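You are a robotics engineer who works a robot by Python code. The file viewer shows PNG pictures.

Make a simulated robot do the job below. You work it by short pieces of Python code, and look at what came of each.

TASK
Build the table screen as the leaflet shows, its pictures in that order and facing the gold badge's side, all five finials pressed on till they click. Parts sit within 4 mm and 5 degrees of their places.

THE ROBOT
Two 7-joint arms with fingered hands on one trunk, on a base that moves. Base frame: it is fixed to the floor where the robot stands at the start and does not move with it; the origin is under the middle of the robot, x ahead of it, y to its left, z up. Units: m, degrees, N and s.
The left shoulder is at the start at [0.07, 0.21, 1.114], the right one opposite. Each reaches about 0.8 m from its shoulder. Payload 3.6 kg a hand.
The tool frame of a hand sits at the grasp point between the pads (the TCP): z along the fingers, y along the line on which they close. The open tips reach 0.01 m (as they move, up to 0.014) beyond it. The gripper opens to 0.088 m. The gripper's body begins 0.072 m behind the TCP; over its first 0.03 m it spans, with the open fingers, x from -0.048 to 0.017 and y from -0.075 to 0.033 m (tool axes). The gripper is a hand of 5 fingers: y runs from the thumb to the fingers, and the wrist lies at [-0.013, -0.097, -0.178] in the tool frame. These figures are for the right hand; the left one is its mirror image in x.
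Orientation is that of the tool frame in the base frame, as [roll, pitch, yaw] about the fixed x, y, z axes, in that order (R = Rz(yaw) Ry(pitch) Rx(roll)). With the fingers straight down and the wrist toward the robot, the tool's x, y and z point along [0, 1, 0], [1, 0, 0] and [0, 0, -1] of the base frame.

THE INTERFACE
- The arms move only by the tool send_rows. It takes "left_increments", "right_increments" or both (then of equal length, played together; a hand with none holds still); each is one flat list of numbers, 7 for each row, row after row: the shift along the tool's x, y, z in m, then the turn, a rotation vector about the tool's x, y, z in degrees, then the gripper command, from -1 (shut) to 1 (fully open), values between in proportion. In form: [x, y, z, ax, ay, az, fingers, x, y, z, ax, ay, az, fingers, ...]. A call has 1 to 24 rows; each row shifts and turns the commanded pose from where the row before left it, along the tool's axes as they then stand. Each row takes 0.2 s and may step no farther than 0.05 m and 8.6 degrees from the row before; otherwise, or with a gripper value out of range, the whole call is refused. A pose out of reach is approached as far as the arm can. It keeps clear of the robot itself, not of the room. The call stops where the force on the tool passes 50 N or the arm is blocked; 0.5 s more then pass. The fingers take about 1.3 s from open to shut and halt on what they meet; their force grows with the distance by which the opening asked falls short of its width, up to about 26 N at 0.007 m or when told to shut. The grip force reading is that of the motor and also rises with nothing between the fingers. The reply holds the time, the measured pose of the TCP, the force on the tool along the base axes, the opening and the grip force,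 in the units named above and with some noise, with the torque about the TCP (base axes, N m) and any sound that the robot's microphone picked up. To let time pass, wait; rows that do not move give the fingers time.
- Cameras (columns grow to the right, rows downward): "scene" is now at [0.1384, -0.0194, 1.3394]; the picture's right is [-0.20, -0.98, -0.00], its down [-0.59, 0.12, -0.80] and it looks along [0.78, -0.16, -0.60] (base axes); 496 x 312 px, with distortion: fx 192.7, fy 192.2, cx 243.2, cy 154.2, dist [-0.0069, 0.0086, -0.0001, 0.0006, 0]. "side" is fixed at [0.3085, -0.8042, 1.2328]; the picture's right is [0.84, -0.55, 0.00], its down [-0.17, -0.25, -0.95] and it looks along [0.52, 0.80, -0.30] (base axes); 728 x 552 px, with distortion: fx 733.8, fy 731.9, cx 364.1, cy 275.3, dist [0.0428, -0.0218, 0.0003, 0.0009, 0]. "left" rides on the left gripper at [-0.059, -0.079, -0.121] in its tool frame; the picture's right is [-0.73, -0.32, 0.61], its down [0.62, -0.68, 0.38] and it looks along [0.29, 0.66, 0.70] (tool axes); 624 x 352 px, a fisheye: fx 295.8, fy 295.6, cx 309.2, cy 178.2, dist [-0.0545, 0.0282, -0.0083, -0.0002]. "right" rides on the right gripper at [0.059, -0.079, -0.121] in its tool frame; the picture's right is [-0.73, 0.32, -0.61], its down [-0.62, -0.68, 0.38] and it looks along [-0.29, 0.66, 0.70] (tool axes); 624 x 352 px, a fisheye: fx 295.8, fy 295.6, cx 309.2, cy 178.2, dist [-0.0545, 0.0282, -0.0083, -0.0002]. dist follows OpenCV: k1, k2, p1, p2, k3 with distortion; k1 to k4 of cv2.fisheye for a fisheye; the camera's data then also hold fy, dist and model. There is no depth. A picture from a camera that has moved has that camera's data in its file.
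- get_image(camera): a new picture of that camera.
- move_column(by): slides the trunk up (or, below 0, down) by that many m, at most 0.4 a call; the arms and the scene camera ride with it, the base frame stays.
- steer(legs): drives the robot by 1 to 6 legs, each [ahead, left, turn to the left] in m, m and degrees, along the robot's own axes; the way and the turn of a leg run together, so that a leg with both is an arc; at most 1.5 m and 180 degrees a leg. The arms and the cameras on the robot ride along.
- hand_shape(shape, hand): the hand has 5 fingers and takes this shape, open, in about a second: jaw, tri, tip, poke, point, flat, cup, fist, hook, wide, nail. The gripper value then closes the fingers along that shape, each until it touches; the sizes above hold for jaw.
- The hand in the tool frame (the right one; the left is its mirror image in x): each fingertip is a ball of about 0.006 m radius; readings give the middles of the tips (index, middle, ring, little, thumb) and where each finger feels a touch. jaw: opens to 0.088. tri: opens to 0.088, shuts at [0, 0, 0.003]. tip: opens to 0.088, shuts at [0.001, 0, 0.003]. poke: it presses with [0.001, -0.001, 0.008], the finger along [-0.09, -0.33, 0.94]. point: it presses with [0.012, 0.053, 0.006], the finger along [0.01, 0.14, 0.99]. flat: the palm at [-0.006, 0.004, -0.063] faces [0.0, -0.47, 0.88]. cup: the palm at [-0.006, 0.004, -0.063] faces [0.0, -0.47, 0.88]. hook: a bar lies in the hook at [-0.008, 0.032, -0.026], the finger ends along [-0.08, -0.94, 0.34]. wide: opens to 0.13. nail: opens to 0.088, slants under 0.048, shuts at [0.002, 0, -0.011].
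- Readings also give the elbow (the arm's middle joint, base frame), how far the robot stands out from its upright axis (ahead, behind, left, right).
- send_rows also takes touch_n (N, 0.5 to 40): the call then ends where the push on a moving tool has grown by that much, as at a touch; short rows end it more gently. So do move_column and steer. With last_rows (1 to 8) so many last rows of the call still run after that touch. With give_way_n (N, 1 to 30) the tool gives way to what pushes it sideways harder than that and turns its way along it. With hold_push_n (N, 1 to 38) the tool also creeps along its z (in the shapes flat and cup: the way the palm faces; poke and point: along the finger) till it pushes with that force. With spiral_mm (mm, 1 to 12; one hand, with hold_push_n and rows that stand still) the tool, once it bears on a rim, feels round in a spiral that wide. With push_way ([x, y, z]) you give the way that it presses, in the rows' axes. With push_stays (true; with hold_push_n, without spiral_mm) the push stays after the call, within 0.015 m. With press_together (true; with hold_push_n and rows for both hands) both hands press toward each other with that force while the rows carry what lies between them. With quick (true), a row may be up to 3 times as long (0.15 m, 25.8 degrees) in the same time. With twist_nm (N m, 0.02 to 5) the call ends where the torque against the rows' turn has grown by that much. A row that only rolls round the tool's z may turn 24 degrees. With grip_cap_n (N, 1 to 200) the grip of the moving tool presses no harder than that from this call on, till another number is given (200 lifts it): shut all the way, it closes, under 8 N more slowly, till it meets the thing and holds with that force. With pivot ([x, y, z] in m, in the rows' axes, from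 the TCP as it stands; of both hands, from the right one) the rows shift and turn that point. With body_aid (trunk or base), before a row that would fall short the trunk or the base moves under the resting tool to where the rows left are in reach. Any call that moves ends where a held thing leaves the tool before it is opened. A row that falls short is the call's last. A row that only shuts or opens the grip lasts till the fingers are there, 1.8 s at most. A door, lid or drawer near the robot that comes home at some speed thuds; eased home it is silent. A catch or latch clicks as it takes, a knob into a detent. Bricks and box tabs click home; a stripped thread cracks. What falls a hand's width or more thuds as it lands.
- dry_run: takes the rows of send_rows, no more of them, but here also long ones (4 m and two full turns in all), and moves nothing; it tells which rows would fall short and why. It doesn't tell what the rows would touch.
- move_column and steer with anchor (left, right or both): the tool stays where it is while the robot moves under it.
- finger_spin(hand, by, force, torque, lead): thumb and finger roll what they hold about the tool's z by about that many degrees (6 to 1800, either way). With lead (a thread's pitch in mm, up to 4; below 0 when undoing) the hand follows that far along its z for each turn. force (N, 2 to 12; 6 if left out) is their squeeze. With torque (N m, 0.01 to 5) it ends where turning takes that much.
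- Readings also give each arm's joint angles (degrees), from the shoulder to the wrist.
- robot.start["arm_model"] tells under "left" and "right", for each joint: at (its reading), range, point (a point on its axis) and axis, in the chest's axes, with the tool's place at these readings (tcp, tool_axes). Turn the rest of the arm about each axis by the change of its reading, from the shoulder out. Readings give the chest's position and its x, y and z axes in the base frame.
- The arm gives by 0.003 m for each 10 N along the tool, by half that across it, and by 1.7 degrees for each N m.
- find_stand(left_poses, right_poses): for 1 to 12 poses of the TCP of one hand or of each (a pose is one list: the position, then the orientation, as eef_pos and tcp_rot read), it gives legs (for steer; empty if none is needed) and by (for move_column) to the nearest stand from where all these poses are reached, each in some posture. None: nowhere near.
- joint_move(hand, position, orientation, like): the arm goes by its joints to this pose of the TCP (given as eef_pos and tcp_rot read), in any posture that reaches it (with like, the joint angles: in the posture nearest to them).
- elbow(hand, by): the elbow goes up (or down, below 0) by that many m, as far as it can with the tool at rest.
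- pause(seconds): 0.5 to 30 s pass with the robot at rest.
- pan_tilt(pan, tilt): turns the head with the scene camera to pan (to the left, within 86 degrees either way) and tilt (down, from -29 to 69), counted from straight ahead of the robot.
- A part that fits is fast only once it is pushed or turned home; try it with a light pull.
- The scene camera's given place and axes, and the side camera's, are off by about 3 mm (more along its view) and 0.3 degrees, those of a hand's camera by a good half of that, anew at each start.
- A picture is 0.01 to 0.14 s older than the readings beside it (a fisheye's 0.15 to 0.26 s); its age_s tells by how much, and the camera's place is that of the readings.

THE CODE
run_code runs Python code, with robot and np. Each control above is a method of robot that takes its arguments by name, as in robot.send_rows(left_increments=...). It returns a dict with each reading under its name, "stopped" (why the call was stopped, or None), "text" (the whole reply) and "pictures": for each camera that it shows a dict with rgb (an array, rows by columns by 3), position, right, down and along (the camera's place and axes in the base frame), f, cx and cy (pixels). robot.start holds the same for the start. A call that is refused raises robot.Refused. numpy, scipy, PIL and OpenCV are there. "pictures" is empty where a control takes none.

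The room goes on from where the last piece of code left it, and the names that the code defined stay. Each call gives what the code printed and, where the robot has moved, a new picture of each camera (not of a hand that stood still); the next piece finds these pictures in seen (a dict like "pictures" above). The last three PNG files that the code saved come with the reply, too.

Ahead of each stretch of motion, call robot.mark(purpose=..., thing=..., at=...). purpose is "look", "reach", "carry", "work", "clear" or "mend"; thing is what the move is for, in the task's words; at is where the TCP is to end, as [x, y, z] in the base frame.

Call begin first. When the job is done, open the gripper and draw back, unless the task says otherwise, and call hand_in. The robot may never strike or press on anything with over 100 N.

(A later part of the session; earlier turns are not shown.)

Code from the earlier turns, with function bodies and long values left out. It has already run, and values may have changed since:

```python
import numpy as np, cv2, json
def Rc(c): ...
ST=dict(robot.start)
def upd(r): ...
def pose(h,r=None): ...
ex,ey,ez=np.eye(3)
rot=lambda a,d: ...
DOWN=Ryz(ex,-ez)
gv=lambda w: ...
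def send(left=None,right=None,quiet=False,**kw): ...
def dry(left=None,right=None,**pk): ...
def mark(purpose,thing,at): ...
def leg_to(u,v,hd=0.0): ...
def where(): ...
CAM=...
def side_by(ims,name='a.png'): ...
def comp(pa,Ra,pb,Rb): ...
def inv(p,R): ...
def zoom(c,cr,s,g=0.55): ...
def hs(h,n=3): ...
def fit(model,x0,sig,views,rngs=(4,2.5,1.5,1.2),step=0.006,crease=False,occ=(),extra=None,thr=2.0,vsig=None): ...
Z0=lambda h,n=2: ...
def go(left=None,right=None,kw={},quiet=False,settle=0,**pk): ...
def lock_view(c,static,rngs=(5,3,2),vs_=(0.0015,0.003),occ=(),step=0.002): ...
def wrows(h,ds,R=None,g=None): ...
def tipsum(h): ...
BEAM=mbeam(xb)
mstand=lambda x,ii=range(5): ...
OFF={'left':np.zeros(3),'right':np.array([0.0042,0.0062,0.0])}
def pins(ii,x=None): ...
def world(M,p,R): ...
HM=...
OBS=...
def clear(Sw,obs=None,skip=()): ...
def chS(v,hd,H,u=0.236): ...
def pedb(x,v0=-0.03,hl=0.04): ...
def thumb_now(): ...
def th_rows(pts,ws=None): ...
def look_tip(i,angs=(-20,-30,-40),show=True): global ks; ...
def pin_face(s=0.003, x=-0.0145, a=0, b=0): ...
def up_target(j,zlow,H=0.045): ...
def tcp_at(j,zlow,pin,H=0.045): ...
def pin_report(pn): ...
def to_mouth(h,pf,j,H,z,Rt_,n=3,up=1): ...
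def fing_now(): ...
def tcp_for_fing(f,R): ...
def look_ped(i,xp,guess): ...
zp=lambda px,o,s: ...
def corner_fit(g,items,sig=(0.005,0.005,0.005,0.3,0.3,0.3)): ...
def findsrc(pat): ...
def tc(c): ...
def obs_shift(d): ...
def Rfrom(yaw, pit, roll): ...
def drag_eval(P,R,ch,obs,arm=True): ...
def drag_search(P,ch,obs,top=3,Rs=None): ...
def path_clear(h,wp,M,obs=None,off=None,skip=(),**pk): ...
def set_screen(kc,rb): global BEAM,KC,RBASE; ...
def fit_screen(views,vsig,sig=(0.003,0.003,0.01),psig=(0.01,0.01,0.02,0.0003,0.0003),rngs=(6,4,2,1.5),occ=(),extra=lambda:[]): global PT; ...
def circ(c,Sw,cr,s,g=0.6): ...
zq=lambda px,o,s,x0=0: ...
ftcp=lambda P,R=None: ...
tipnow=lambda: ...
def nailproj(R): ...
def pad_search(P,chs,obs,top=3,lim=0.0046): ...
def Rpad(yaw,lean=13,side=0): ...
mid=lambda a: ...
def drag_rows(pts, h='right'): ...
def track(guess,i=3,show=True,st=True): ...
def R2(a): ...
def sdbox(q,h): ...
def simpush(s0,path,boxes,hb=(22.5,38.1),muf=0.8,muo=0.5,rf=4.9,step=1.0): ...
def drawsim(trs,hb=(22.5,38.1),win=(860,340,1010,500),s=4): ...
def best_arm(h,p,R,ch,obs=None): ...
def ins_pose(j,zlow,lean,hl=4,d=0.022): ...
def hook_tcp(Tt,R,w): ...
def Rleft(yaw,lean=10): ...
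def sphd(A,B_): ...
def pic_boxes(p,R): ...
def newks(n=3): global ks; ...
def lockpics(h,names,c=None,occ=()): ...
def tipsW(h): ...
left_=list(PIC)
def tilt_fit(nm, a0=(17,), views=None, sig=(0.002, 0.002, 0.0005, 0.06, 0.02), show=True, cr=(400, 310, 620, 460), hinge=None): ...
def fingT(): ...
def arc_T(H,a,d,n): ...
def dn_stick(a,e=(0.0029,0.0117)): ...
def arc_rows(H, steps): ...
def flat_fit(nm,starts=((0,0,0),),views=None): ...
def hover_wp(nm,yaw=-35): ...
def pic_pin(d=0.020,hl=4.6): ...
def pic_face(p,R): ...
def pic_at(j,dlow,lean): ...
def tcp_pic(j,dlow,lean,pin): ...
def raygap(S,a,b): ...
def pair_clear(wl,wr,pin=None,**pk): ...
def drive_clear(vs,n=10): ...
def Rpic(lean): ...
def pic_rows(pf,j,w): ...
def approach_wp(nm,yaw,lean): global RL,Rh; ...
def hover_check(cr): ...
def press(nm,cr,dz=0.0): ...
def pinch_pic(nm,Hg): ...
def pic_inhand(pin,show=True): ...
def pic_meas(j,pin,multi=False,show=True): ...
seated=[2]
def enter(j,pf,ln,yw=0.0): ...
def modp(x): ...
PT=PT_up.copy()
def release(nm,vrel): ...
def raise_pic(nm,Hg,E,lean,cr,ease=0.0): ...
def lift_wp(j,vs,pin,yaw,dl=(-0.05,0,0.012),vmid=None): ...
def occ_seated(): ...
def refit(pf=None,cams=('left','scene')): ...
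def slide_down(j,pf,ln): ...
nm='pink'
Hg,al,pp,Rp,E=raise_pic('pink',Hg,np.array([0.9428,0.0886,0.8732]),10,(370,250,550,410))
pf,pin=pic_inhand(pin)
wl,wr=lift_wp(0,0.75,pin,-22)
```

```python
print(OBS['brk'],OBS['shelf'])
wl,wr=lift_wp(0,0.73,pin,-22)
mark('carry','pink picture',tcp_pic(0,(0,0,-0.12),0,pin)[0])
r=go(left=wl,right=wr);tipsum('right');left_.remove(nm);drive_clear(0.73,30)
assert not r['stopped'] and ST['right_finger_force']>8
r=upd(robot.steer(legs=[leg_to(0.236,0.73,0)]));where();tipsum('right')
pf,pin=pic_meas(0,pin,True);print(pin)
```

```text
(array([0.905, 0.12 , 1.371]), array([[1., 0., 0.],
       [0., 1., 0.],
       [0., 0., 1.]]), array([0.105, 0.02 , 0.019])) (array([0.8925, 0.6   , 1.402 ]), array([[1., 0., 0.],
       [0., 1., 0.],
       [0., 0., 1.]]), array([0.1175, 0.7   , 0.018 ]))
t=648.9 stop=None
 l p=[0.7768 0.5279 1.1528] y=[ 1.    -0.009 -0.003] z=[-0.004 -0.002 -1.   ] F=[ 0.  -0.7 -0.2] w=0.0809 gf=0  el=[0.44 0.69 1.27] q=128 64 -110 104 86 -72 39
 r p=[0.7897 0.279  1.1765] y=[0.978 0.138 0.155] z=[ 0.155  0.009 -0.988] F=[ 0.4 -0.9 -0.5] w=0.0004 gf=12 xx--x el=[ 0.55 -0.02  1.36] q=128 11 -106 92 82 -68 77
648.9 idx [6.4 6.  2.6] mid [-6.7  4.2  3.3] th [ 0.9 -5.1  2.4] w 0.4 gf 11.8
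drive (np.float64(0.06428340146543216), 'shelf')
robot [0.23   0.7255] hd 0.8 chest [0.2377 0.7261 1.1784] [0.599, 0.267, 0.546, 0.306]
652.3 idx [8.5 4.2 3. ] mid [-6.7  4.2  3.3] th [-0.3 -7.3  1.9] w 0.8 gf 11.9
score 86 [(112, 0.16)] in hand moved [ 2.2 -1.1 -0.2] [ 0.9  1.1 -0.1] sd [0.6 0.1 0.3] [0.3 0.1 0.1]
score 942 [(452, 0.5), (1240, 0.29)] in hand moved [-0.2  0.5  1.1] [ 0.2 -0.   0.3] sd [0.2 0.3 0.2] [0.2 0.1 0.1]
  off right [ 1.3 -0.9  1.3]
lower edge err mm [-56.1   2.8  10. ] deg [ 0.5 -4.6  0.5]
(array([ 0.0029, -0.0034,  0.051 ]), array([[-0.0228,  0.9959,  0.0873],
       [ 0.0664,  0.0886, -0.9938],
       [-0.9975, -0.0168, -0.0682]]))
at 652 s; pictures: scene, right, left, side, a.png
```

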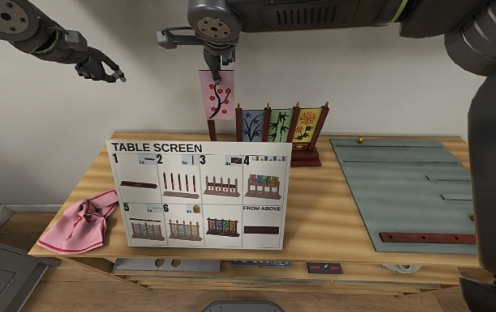

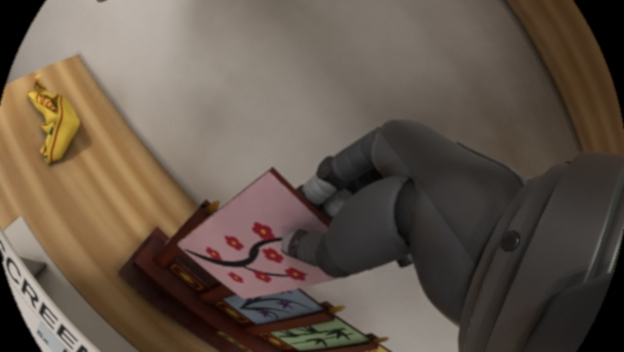

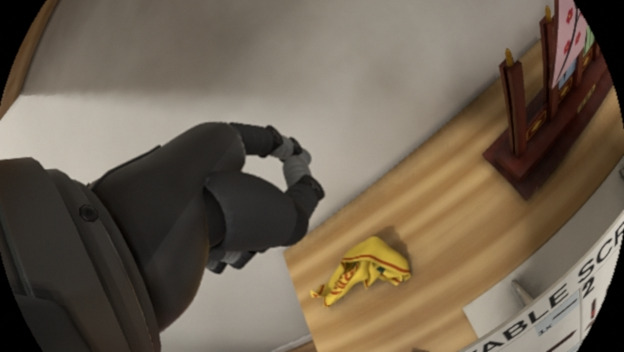

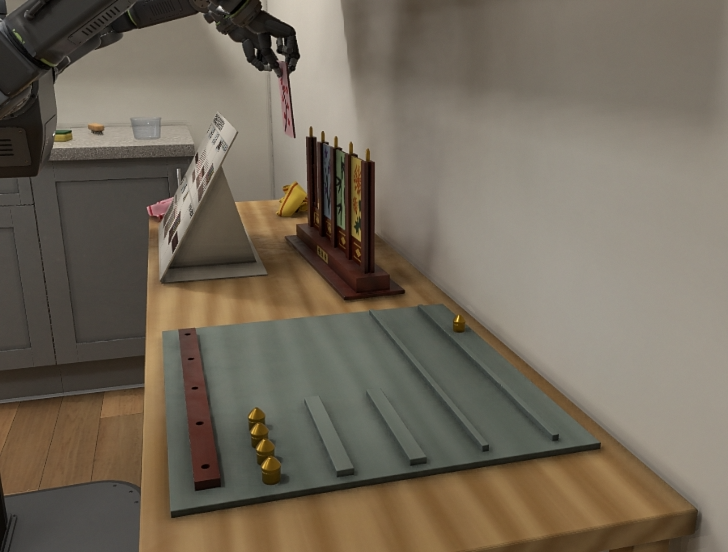

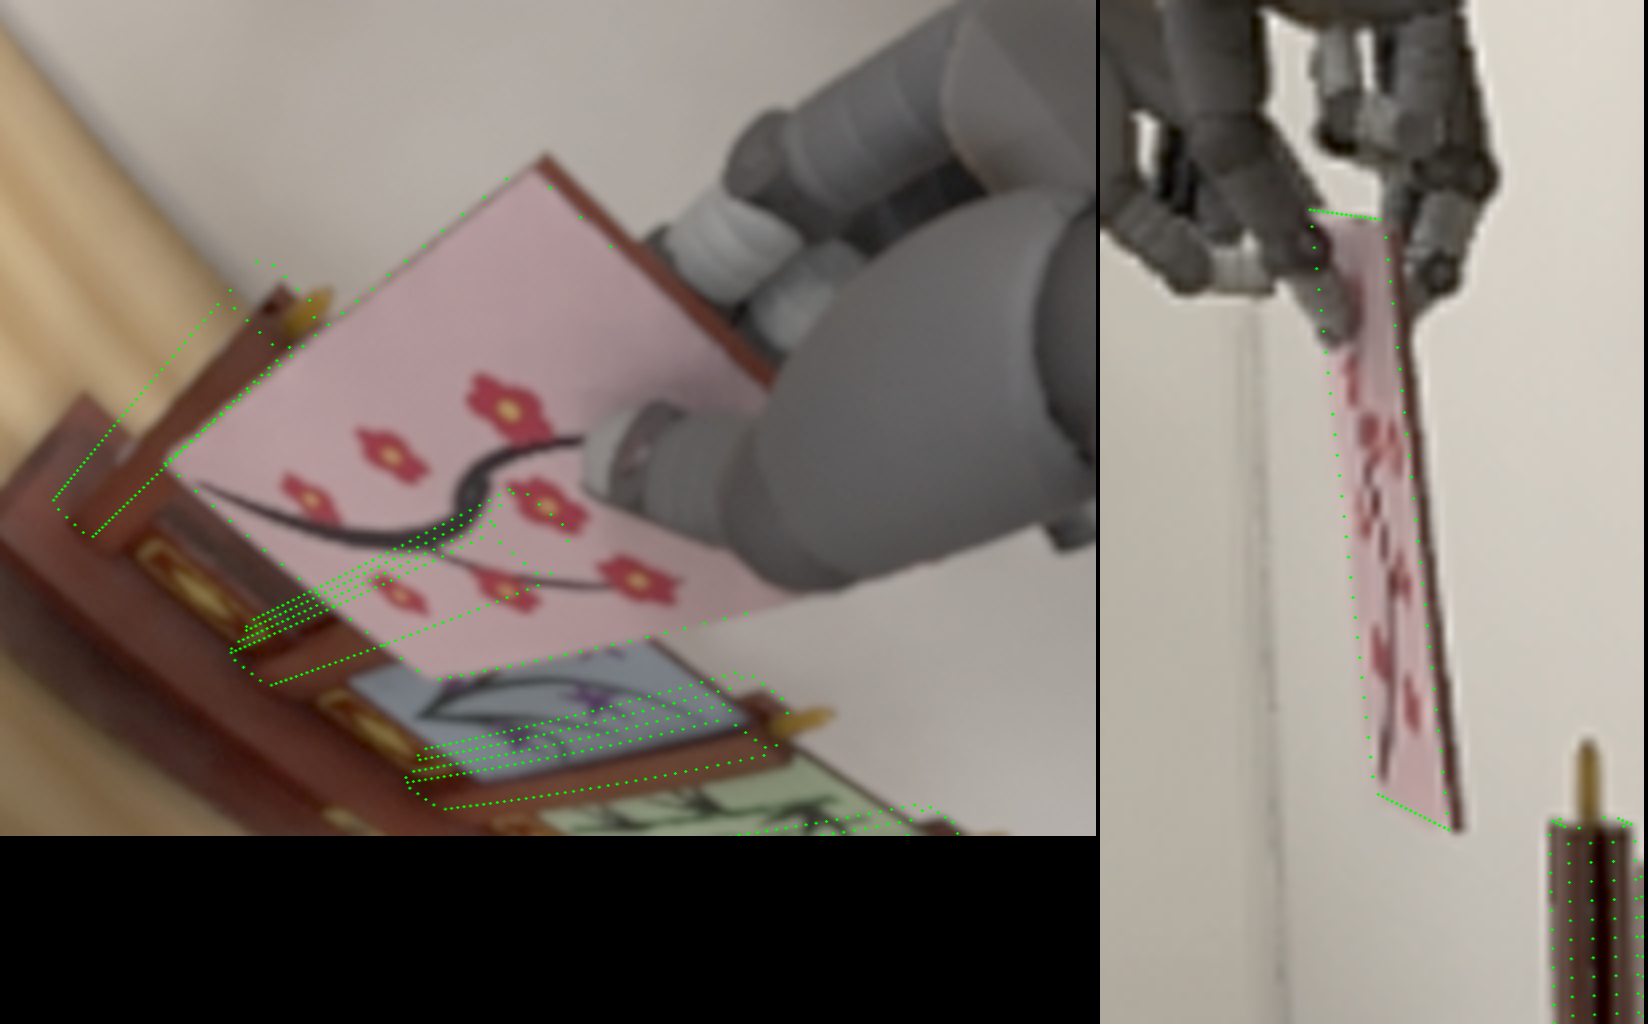

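```python
def relock(h='right',occ=(),dvs=(-0.012,-0.006,0,0.006,0.012),dus=(0,),extra=()):
    c=hs(h);best=None;b=mstand(PT.ravel())+BEAM+list(extra)
    for dv in dvs:
      for du in dus:
        c2=dict(c,position=c['position']+[du,dv,0]);k=lock_view(c2,b,rngs=(6,4,2,1.5),vs_=(0.004,0.003),occ=list(occ)+pins(range(5))+occ_seated())
        if best is None or fit.score>best[0]:best=(fit.score,k,fit.info)
    k=best[1];OFF[h]=comp(k['position'],Rc(k),*inv(*CAM[h]))[0]-comp(c['position'],Rc(c),*inv(*CAM[h]))[0];print(h,'lock %.0f'%best[0],best[2],(OFF[h]*1000).round(1));return k
p,R=pose('right')
k=relock('right',occ=[pic_boxes(*comp(p+[0,0.008,0],R,*pin))[0]])
pf,pin=pic_meas(0,pin)
```

```text
right lock 457 [(856, 0.25)] [ 1.8  5.6 -0.6]
score 1030 [(527, 0.28), (1239, 0.3)] in hand moved [-0.  0.  0.] [ 0.  -0.  -0.1] sd [0.3 0.3 0.2] [0.2 0.1 0.1]
  off right [ 2.3  5.4 -0.7]
lower edge err mm [-54.   10.    8.1] deg [ 1.  -4.9  0.4]
at 652 s; pictures: a.png
```

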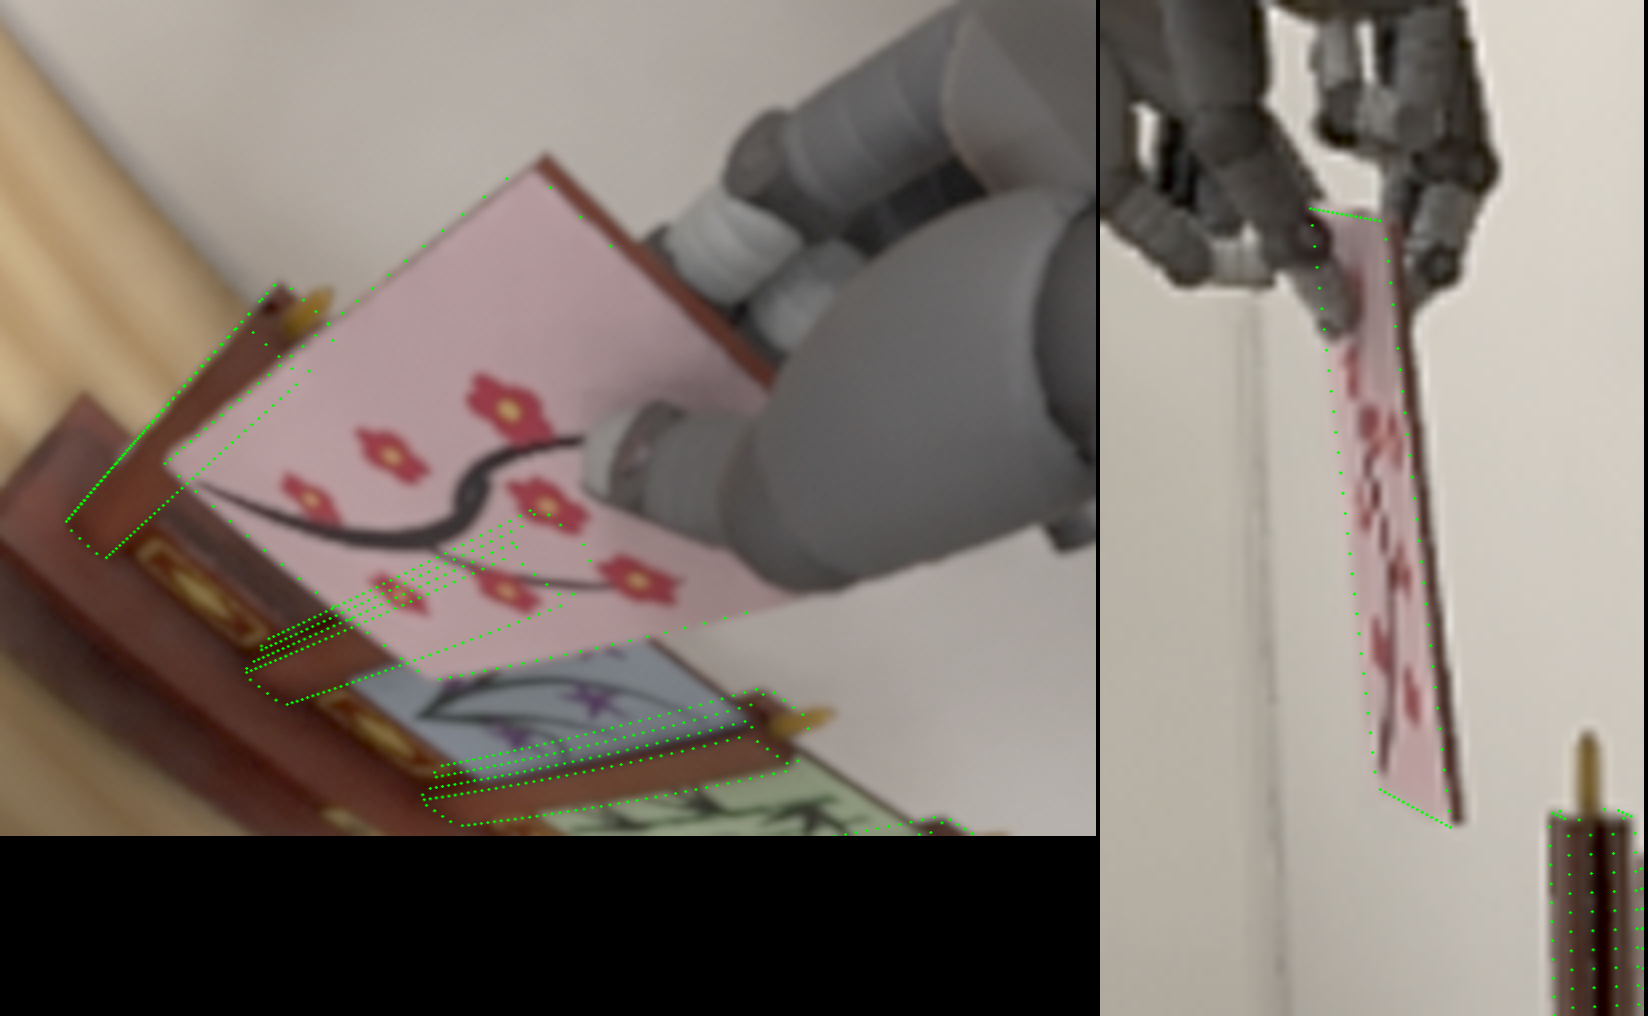

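```python
LN=5.0
p,R=tcp_pic(0,(0,0,0.006),LN,pin);print(clear(world(HM['tri'],p,R)))
r=send(right=pic_rows(pf,0,[((-0.03,0.003,0.008),LN,2),((-0.014,0.002,0.006),LN,2)])+Z0('right',2),quiet=True)
k=relock('right',occ=[pic_boxes(*comp(*pose('right'),*pin))[0]],dvs=(-0.004,0,0.004))
pf,pin=pic_meas(0,pin)
```

```text
(np.float64(0.02892305355558998), 'shelf', np.int64(0))
right lock 554 [(874, 0.18)] [ 0.8  3.7 -0.6]
score 1081 [(508, 0.21), (1243, 0.28)] in hand moved [-0.4  0.1  0.7] [ 0.5 -0.7  0.4] sd [0.2 0.2 0.1] [0.2 0.1 0.1]
  off right [ 1.6  2.8 -0.2]
lower edge err mm [-15.2  -0.5   6.7] deg [-0.3 -4.5 -0.1]
at 654 s; pictures: scene, right, side, a.png
```

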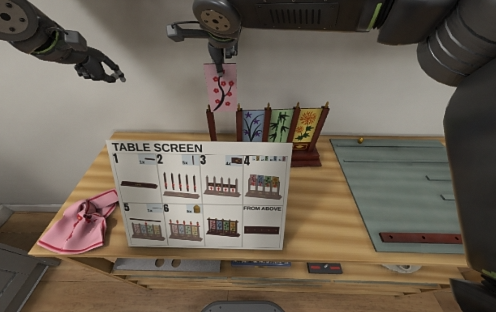

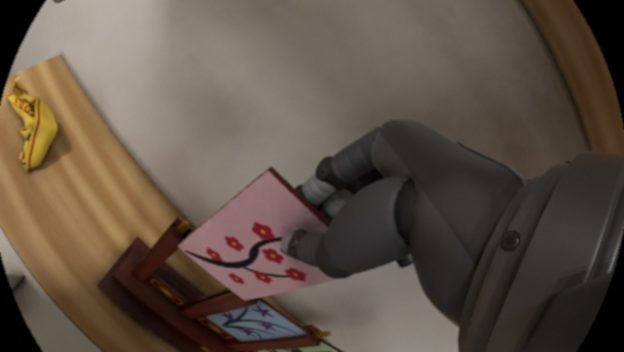

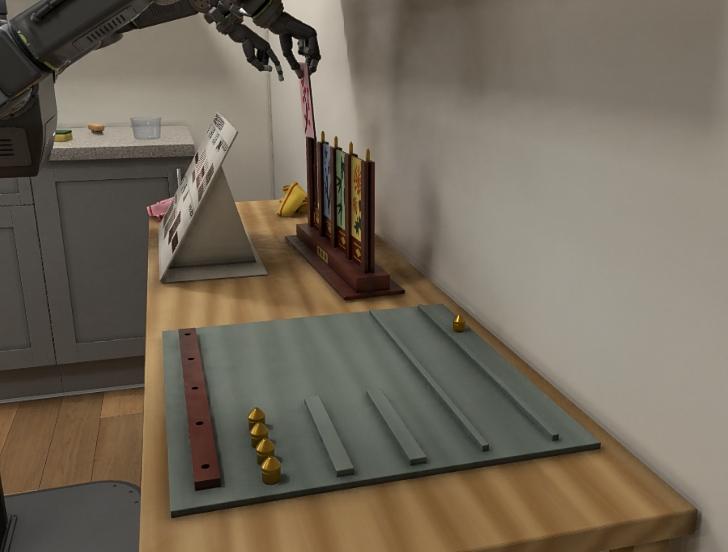

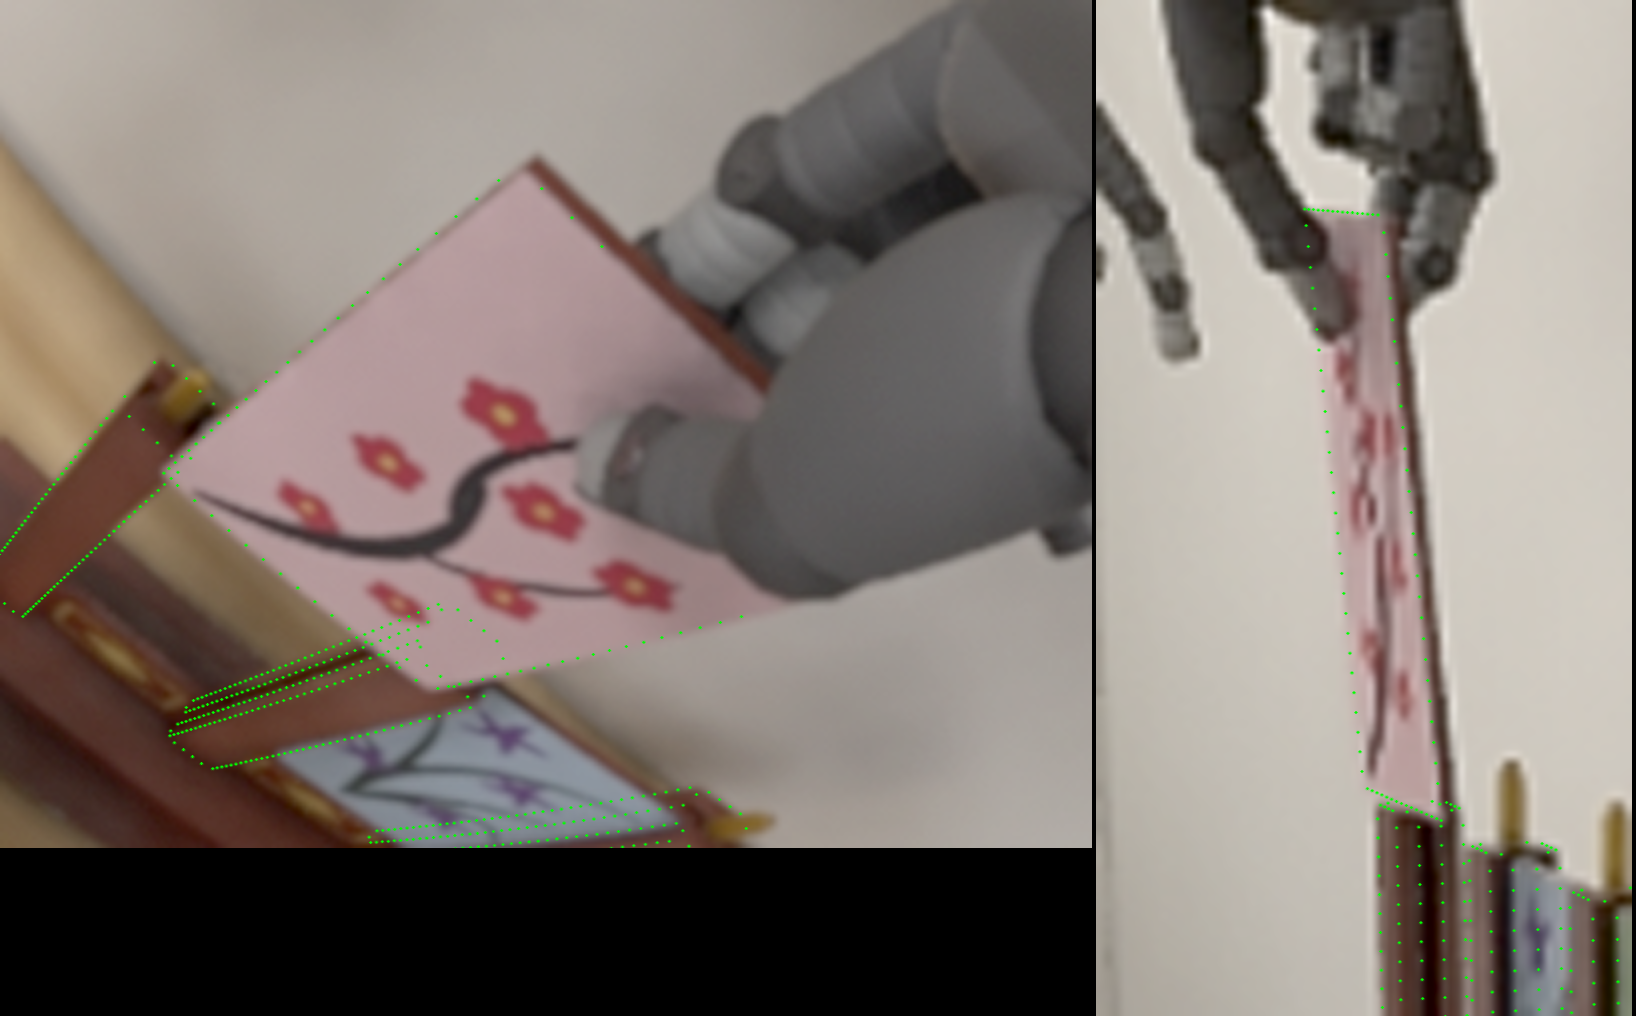

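```python
r=send(right=pic_rows(pf,0,[((-0.004,-0.0003,0.004),LN,1),((-0.0005,-0.0005,0.003),LN,1)])+Z0('right',2),quiet=True)
pf,pin=pic_meas(0,pin,show=False);b=refit(pf);pf,pin=pic_meas(0,pin)
```

```text
score 1062 [(458, 0.2), (1245, 0.28)] in hand moved [ 0.  -0.2 -0.3] [ 0.  -0.1 -0. ] sd [0.2 0.2 0.1] [0.2 0.1 0.1]
  off right [1.4 3.8 0.5]
lower edge err mm [-0.5 -0.5  3.1] deg [-0.5 -4.8 -0.1]
[(1227, 0.18), (481, 0.22), (722, 0.18), (685, 0.28)] KC [0.8598 0.6613 0.8556] yaw 3.18 sd [0.0001 0.0003 0.0007] views [[-0.0, -0.0, -0.0], [-0.2, -0.4, -0.2], [-2.9, 0.1, 3.5], [-5.3, 1.2, 4.1]]
tops [[-0.2, 0.0], [0.2, -0.5], [-0.5, 1.2], [-0.3, 2.2], [0.2, 1.2]]
score 1099 [(458, 0.17), (1252, 0.26)] in hand moved [ 0.1 -0.2 -0.3] [-0.1  0.  -0. ] sd [0.2 0.2 0.1] [0.2 0.1 0.1]
  off right [1.5 3.5 0.2]
lower edge err mm [-0.6 -0.4  3.1] deg [-0.4 -4.9 -0.1]
at 655 s; pictures: scene, right, side, a.png
```

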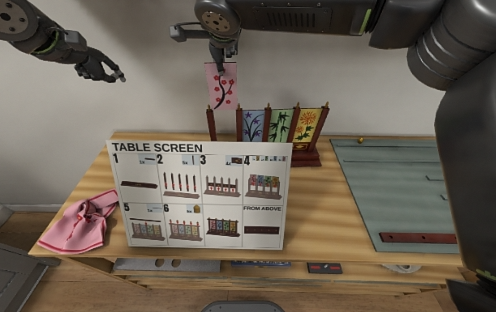

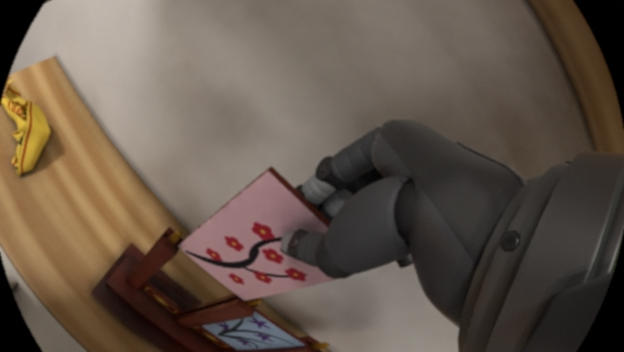

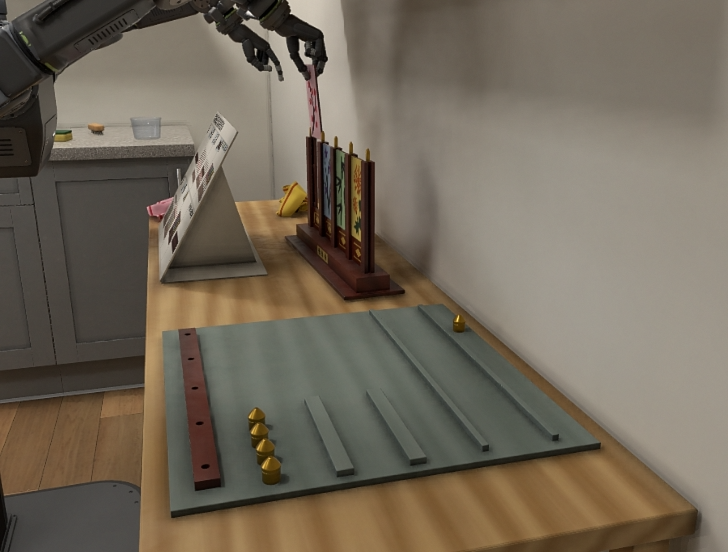

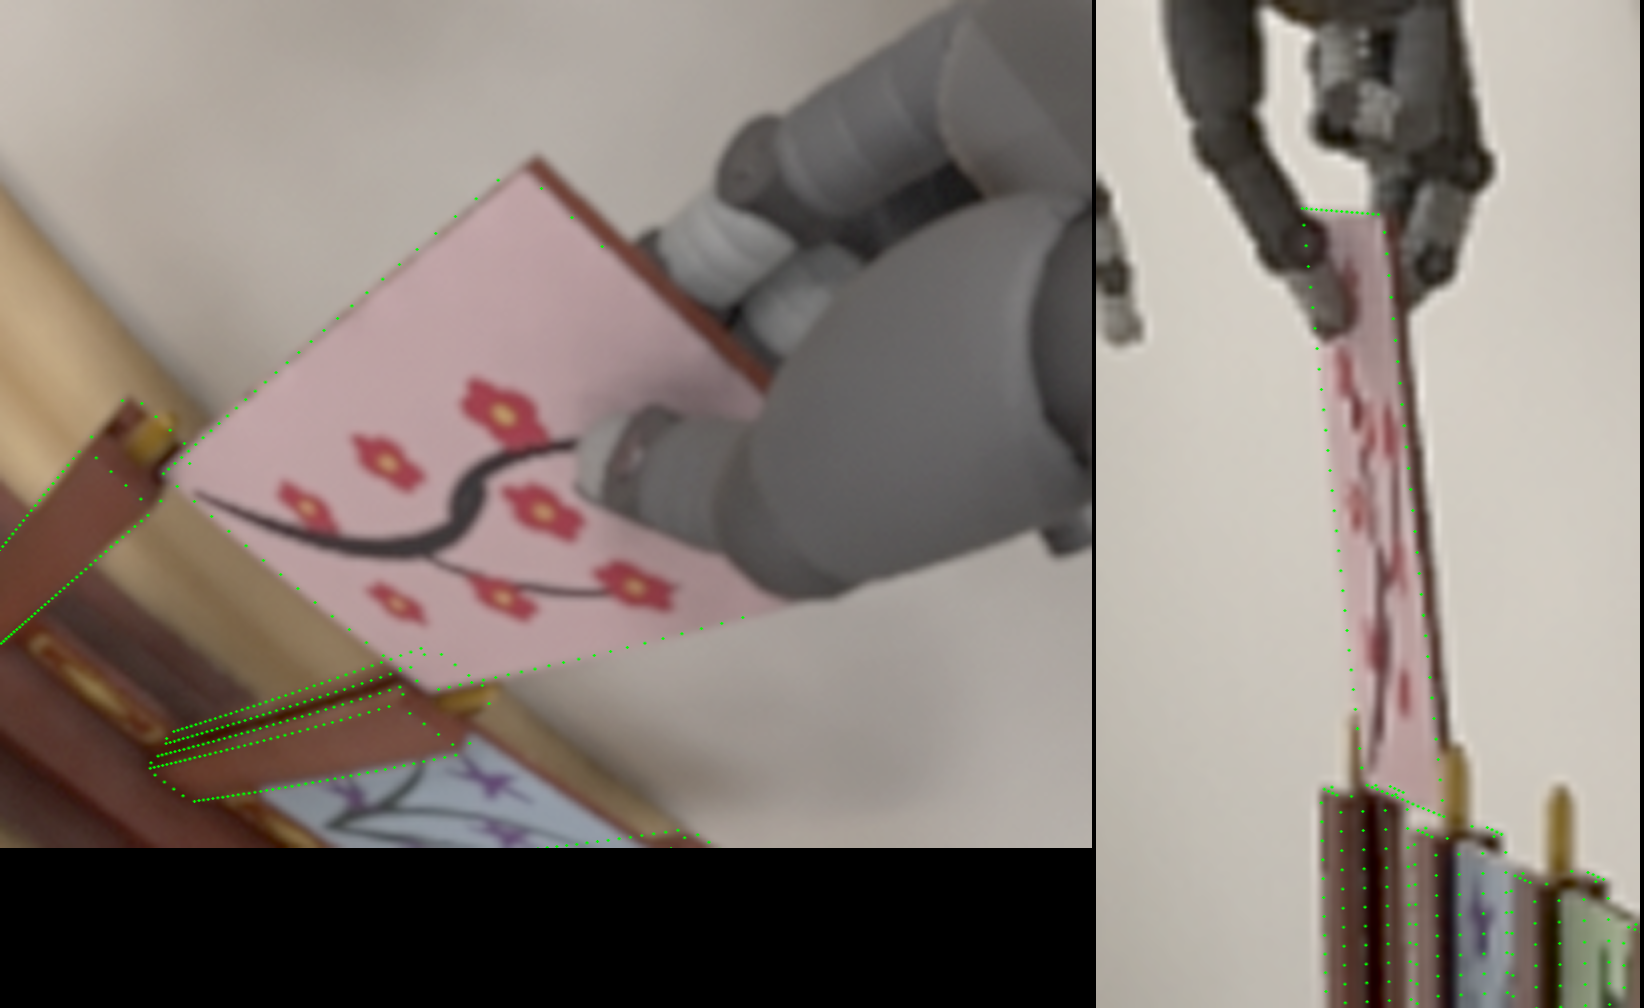

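```python
r=enter(0,pf,LN)
pf,pin=pic_meas(0,pin)
```

```text
t=656.5 stop=None
 r p=[0.8402 0.788  1.1559] y=[0.976 0.144 0.162] z=[ 0.163  0.004 -0.987] F=[-0.3  0.1 -0.3] w=0.0004 gf=12 xx--x el=[0.57 0.5  1.33] q=122 8 -108 80 80 -63 70
 {'right_mean force': [0.14, 0.32, -0.21]}
score 999 [(436, 0.18), (1204, 0.28)] in hand moved [-1.1  0.1  0.6] [-0.2 -0.3  2.4] sd [0.3 0.2 0.2] [0.2 0.1 0.1]
  off right [1.8 3.2 0.4]
lower edge err mm [  1.   -0.3 -12. ] deg [-0.  -5.3 -2.6]
at 657 s; pictures: scene, right, side, a.png
```

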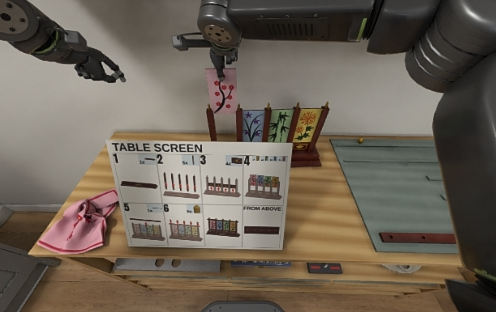

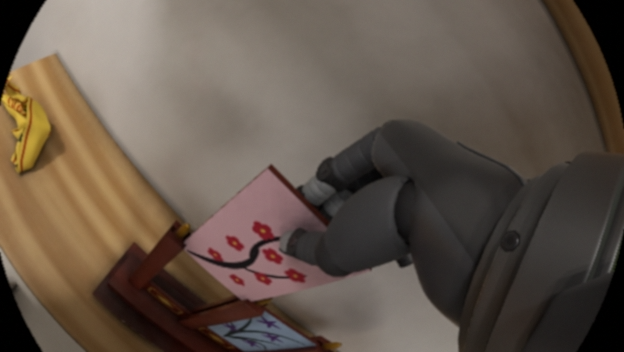

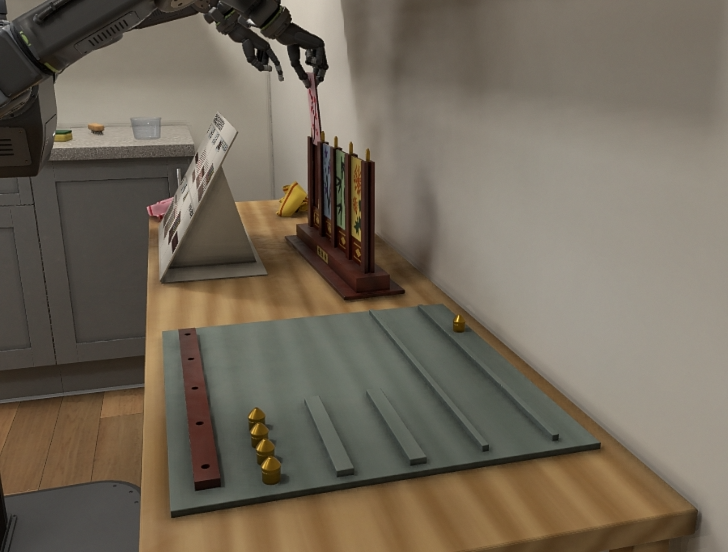

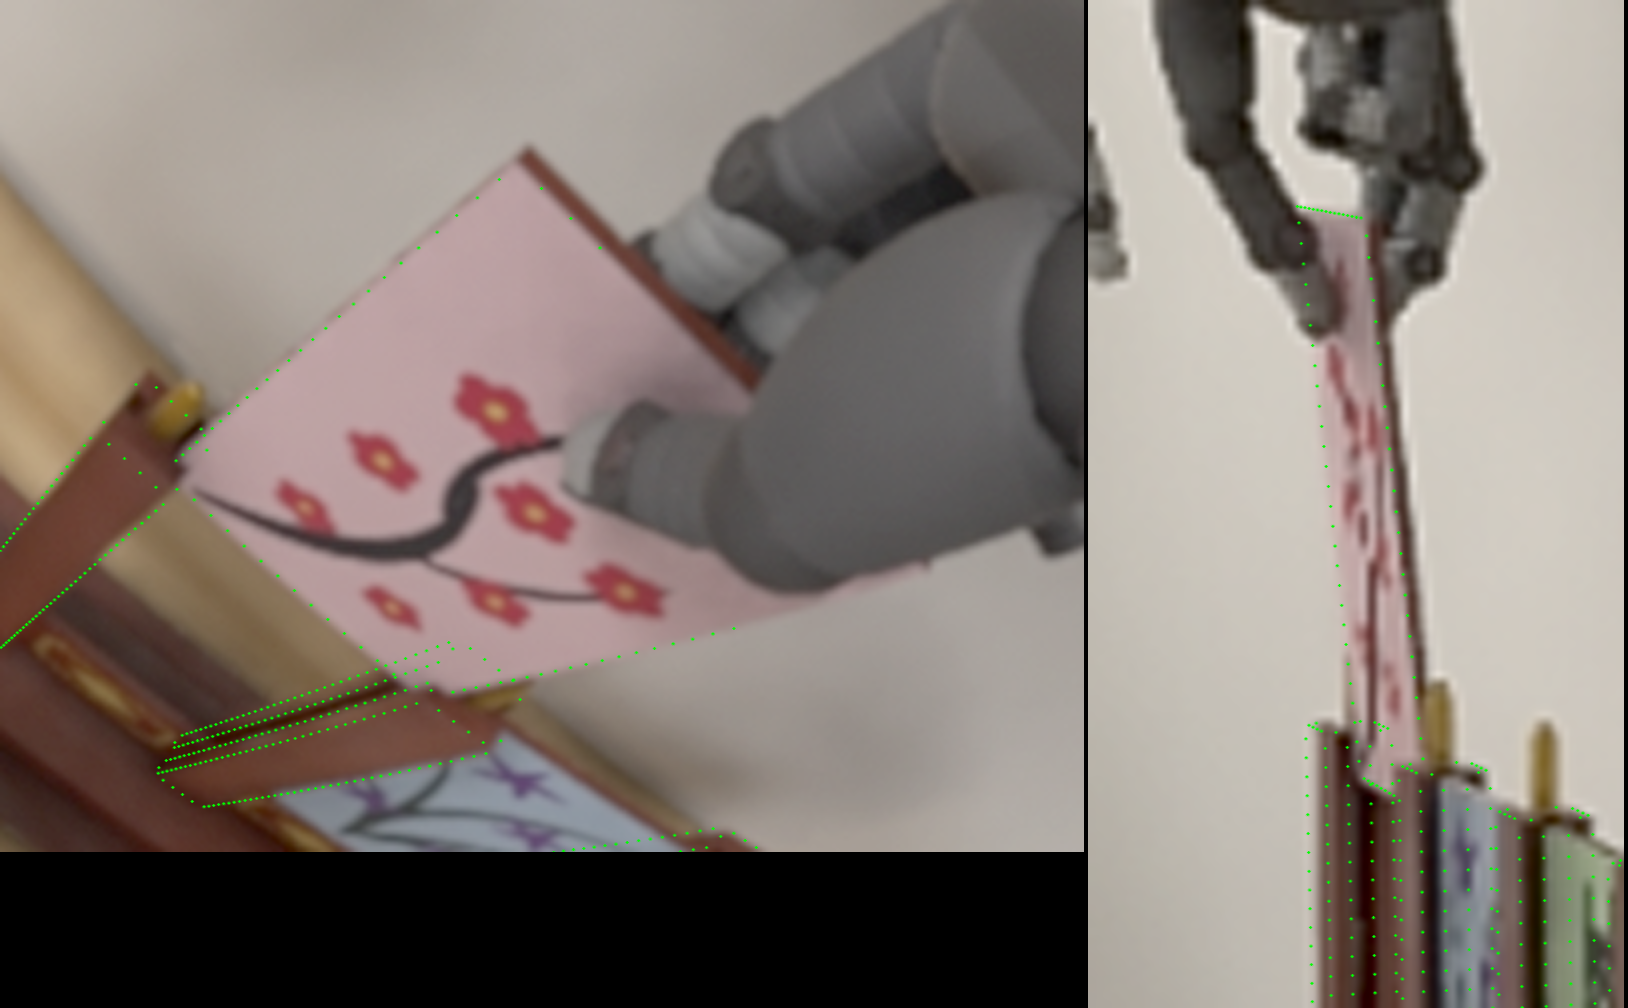

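```python
pfh=(pf[0],rot(ez,0.8)@pf[1])
r=send(right=pic_rows(pfh,0,[((0.0005,0,-0.025),3,2),((0.0006,0,-0.045),1.6,2),((0.0005,0,-0.06),1,1)])+Z0('right',2))
pf,pin=pic_meas(0,pin)
```

```text
t=658.0 stop=None
 r p=[0.849  0.7895 1.108 ] y=[0.98  0.181 0.087] z=[ 0.088  0.004 -0.996] F=[ 0.  -0.4 -0.3] w=0.0007 gf=12 xx--x el=[0.59 0.51 1.31] q=116 8 -109 78 80 -61 67
 {'right_mean force': [0.4, 0.31, -0.53]}
score 944 [(395, 0.23), (1166, 0.3)] in hand moved [-0.2 -0.   0.6] [ 0.7  0.9 -0.6] sd [0.3 0.1 0.2] [0.2 0.1 0.2]
  off right [2.2 2.  1.7]
lower edge err mm [ -0.3   0.2 -59.7] deg [ 0.6 -0.2  0.3]
at 658 s; pictures: scene, right, side, a.png
```

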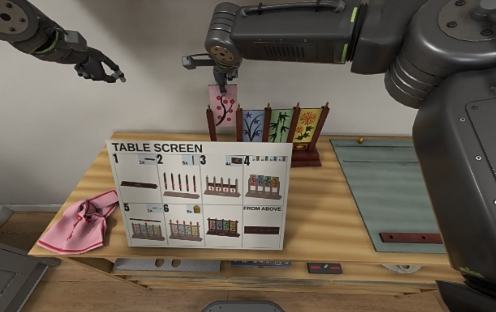

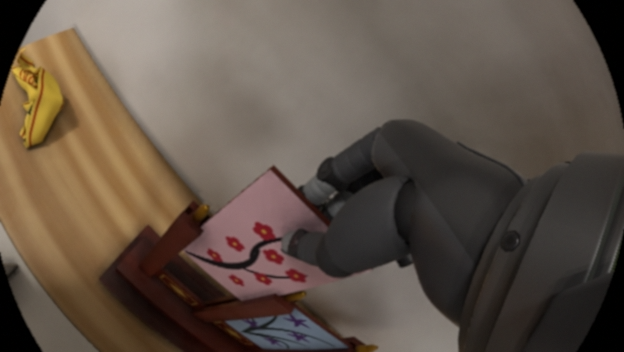

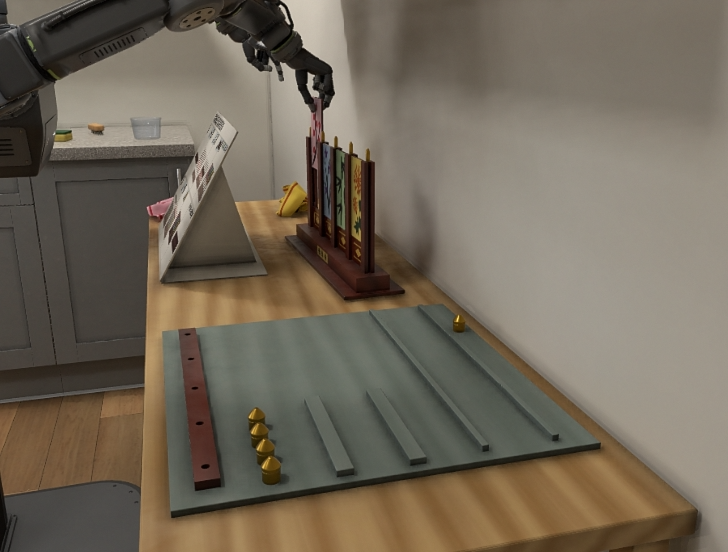

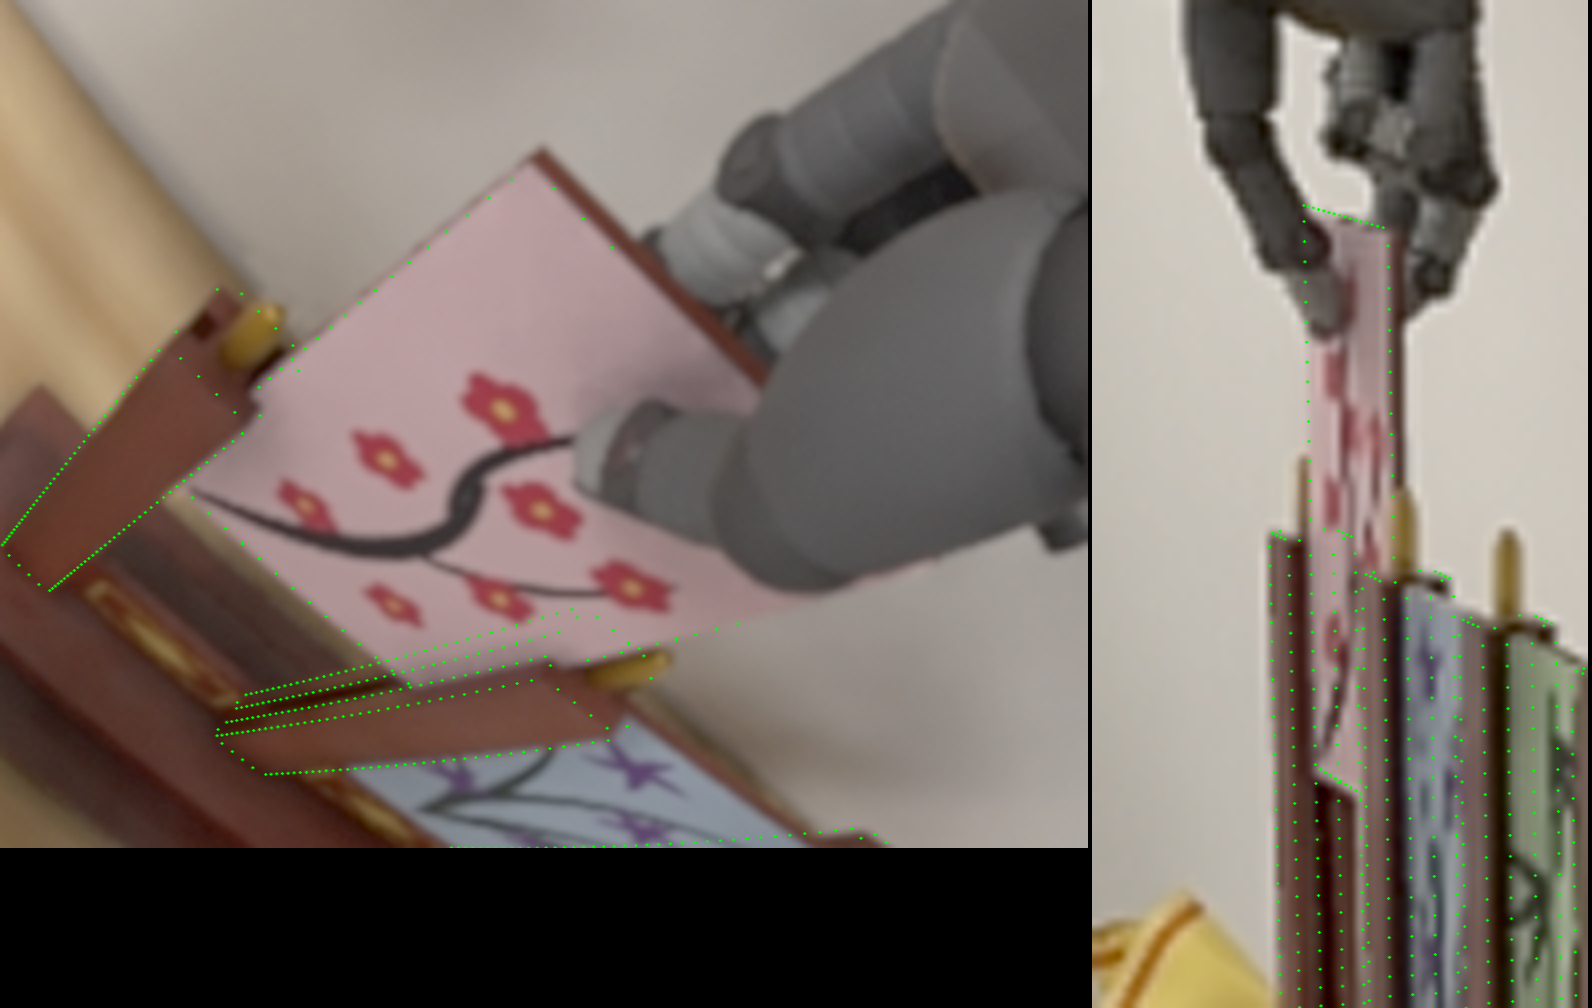

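```python
print(clear(world(HM['tri'],*tcp_pic(0,(0,0,-0.126),0,pin))))
r=send(right=pic_rows(pf,0,[((0.0003,0,-0.075),0.2,1),((0.0002,0,-0.115),0,2),((0.0002,0,-0.126),0,1)]));assert not r['stopped']
r=send(right=wrows('right',[[0,0,-0.005]]),quiet=True)
p0,R0=pose('right');pe=np.array([0.80,0.66,1.15]);mark('clear','pink picture',pe)
r=send(right=[[0,0,0,0,0,0,gv(0.014)]],quiet=True)
up=[(p0+[0,0,0.02],R0,gv(0.02),0.5),(p0+[-0.002,0,0.07],R0,gv(0.03),0.7),(pe,DOWN,gv(0.05))]
r=go(right=up,settle=2);seated.append(0)
side_by([zoom(newks(),(290,110,400,310),5,0.7),zoom(hs('right'),(0,0,460,352),2.5,0.6)],'a.png')
```

```text
(np.float64(0.0086890736318418), 'pin1', np.int64(64))
t=659.4 stop=None
 r p=[0.8487 0.7903 1.0423] y=[0.982 0.173 0.08 ] z=[ 0.083 -0.007 -0.997] F=[ 0.3  0.4 -0.2] w=0.0008 gf=12 xx--x el=[0.6  0.51 1.28] q=111 7 -113 80 73 -57 74
t=663.8 stop=None
 r p=[0.8004 0.6598 1.1496] y=[ 1.     0.004 -0.005] z=[-0.005  0.003 -1.   ] F=[-0.1 -0.4 -0.7] w=0.0485 gf=0  el=[0.55 0.4  1.33] q=126 28 -110 97 86 -70 70
 {'right_mean force': [-0.53, -0.24, -0.31]}
at 664 s; pictures: scene, right, side, a.png
```

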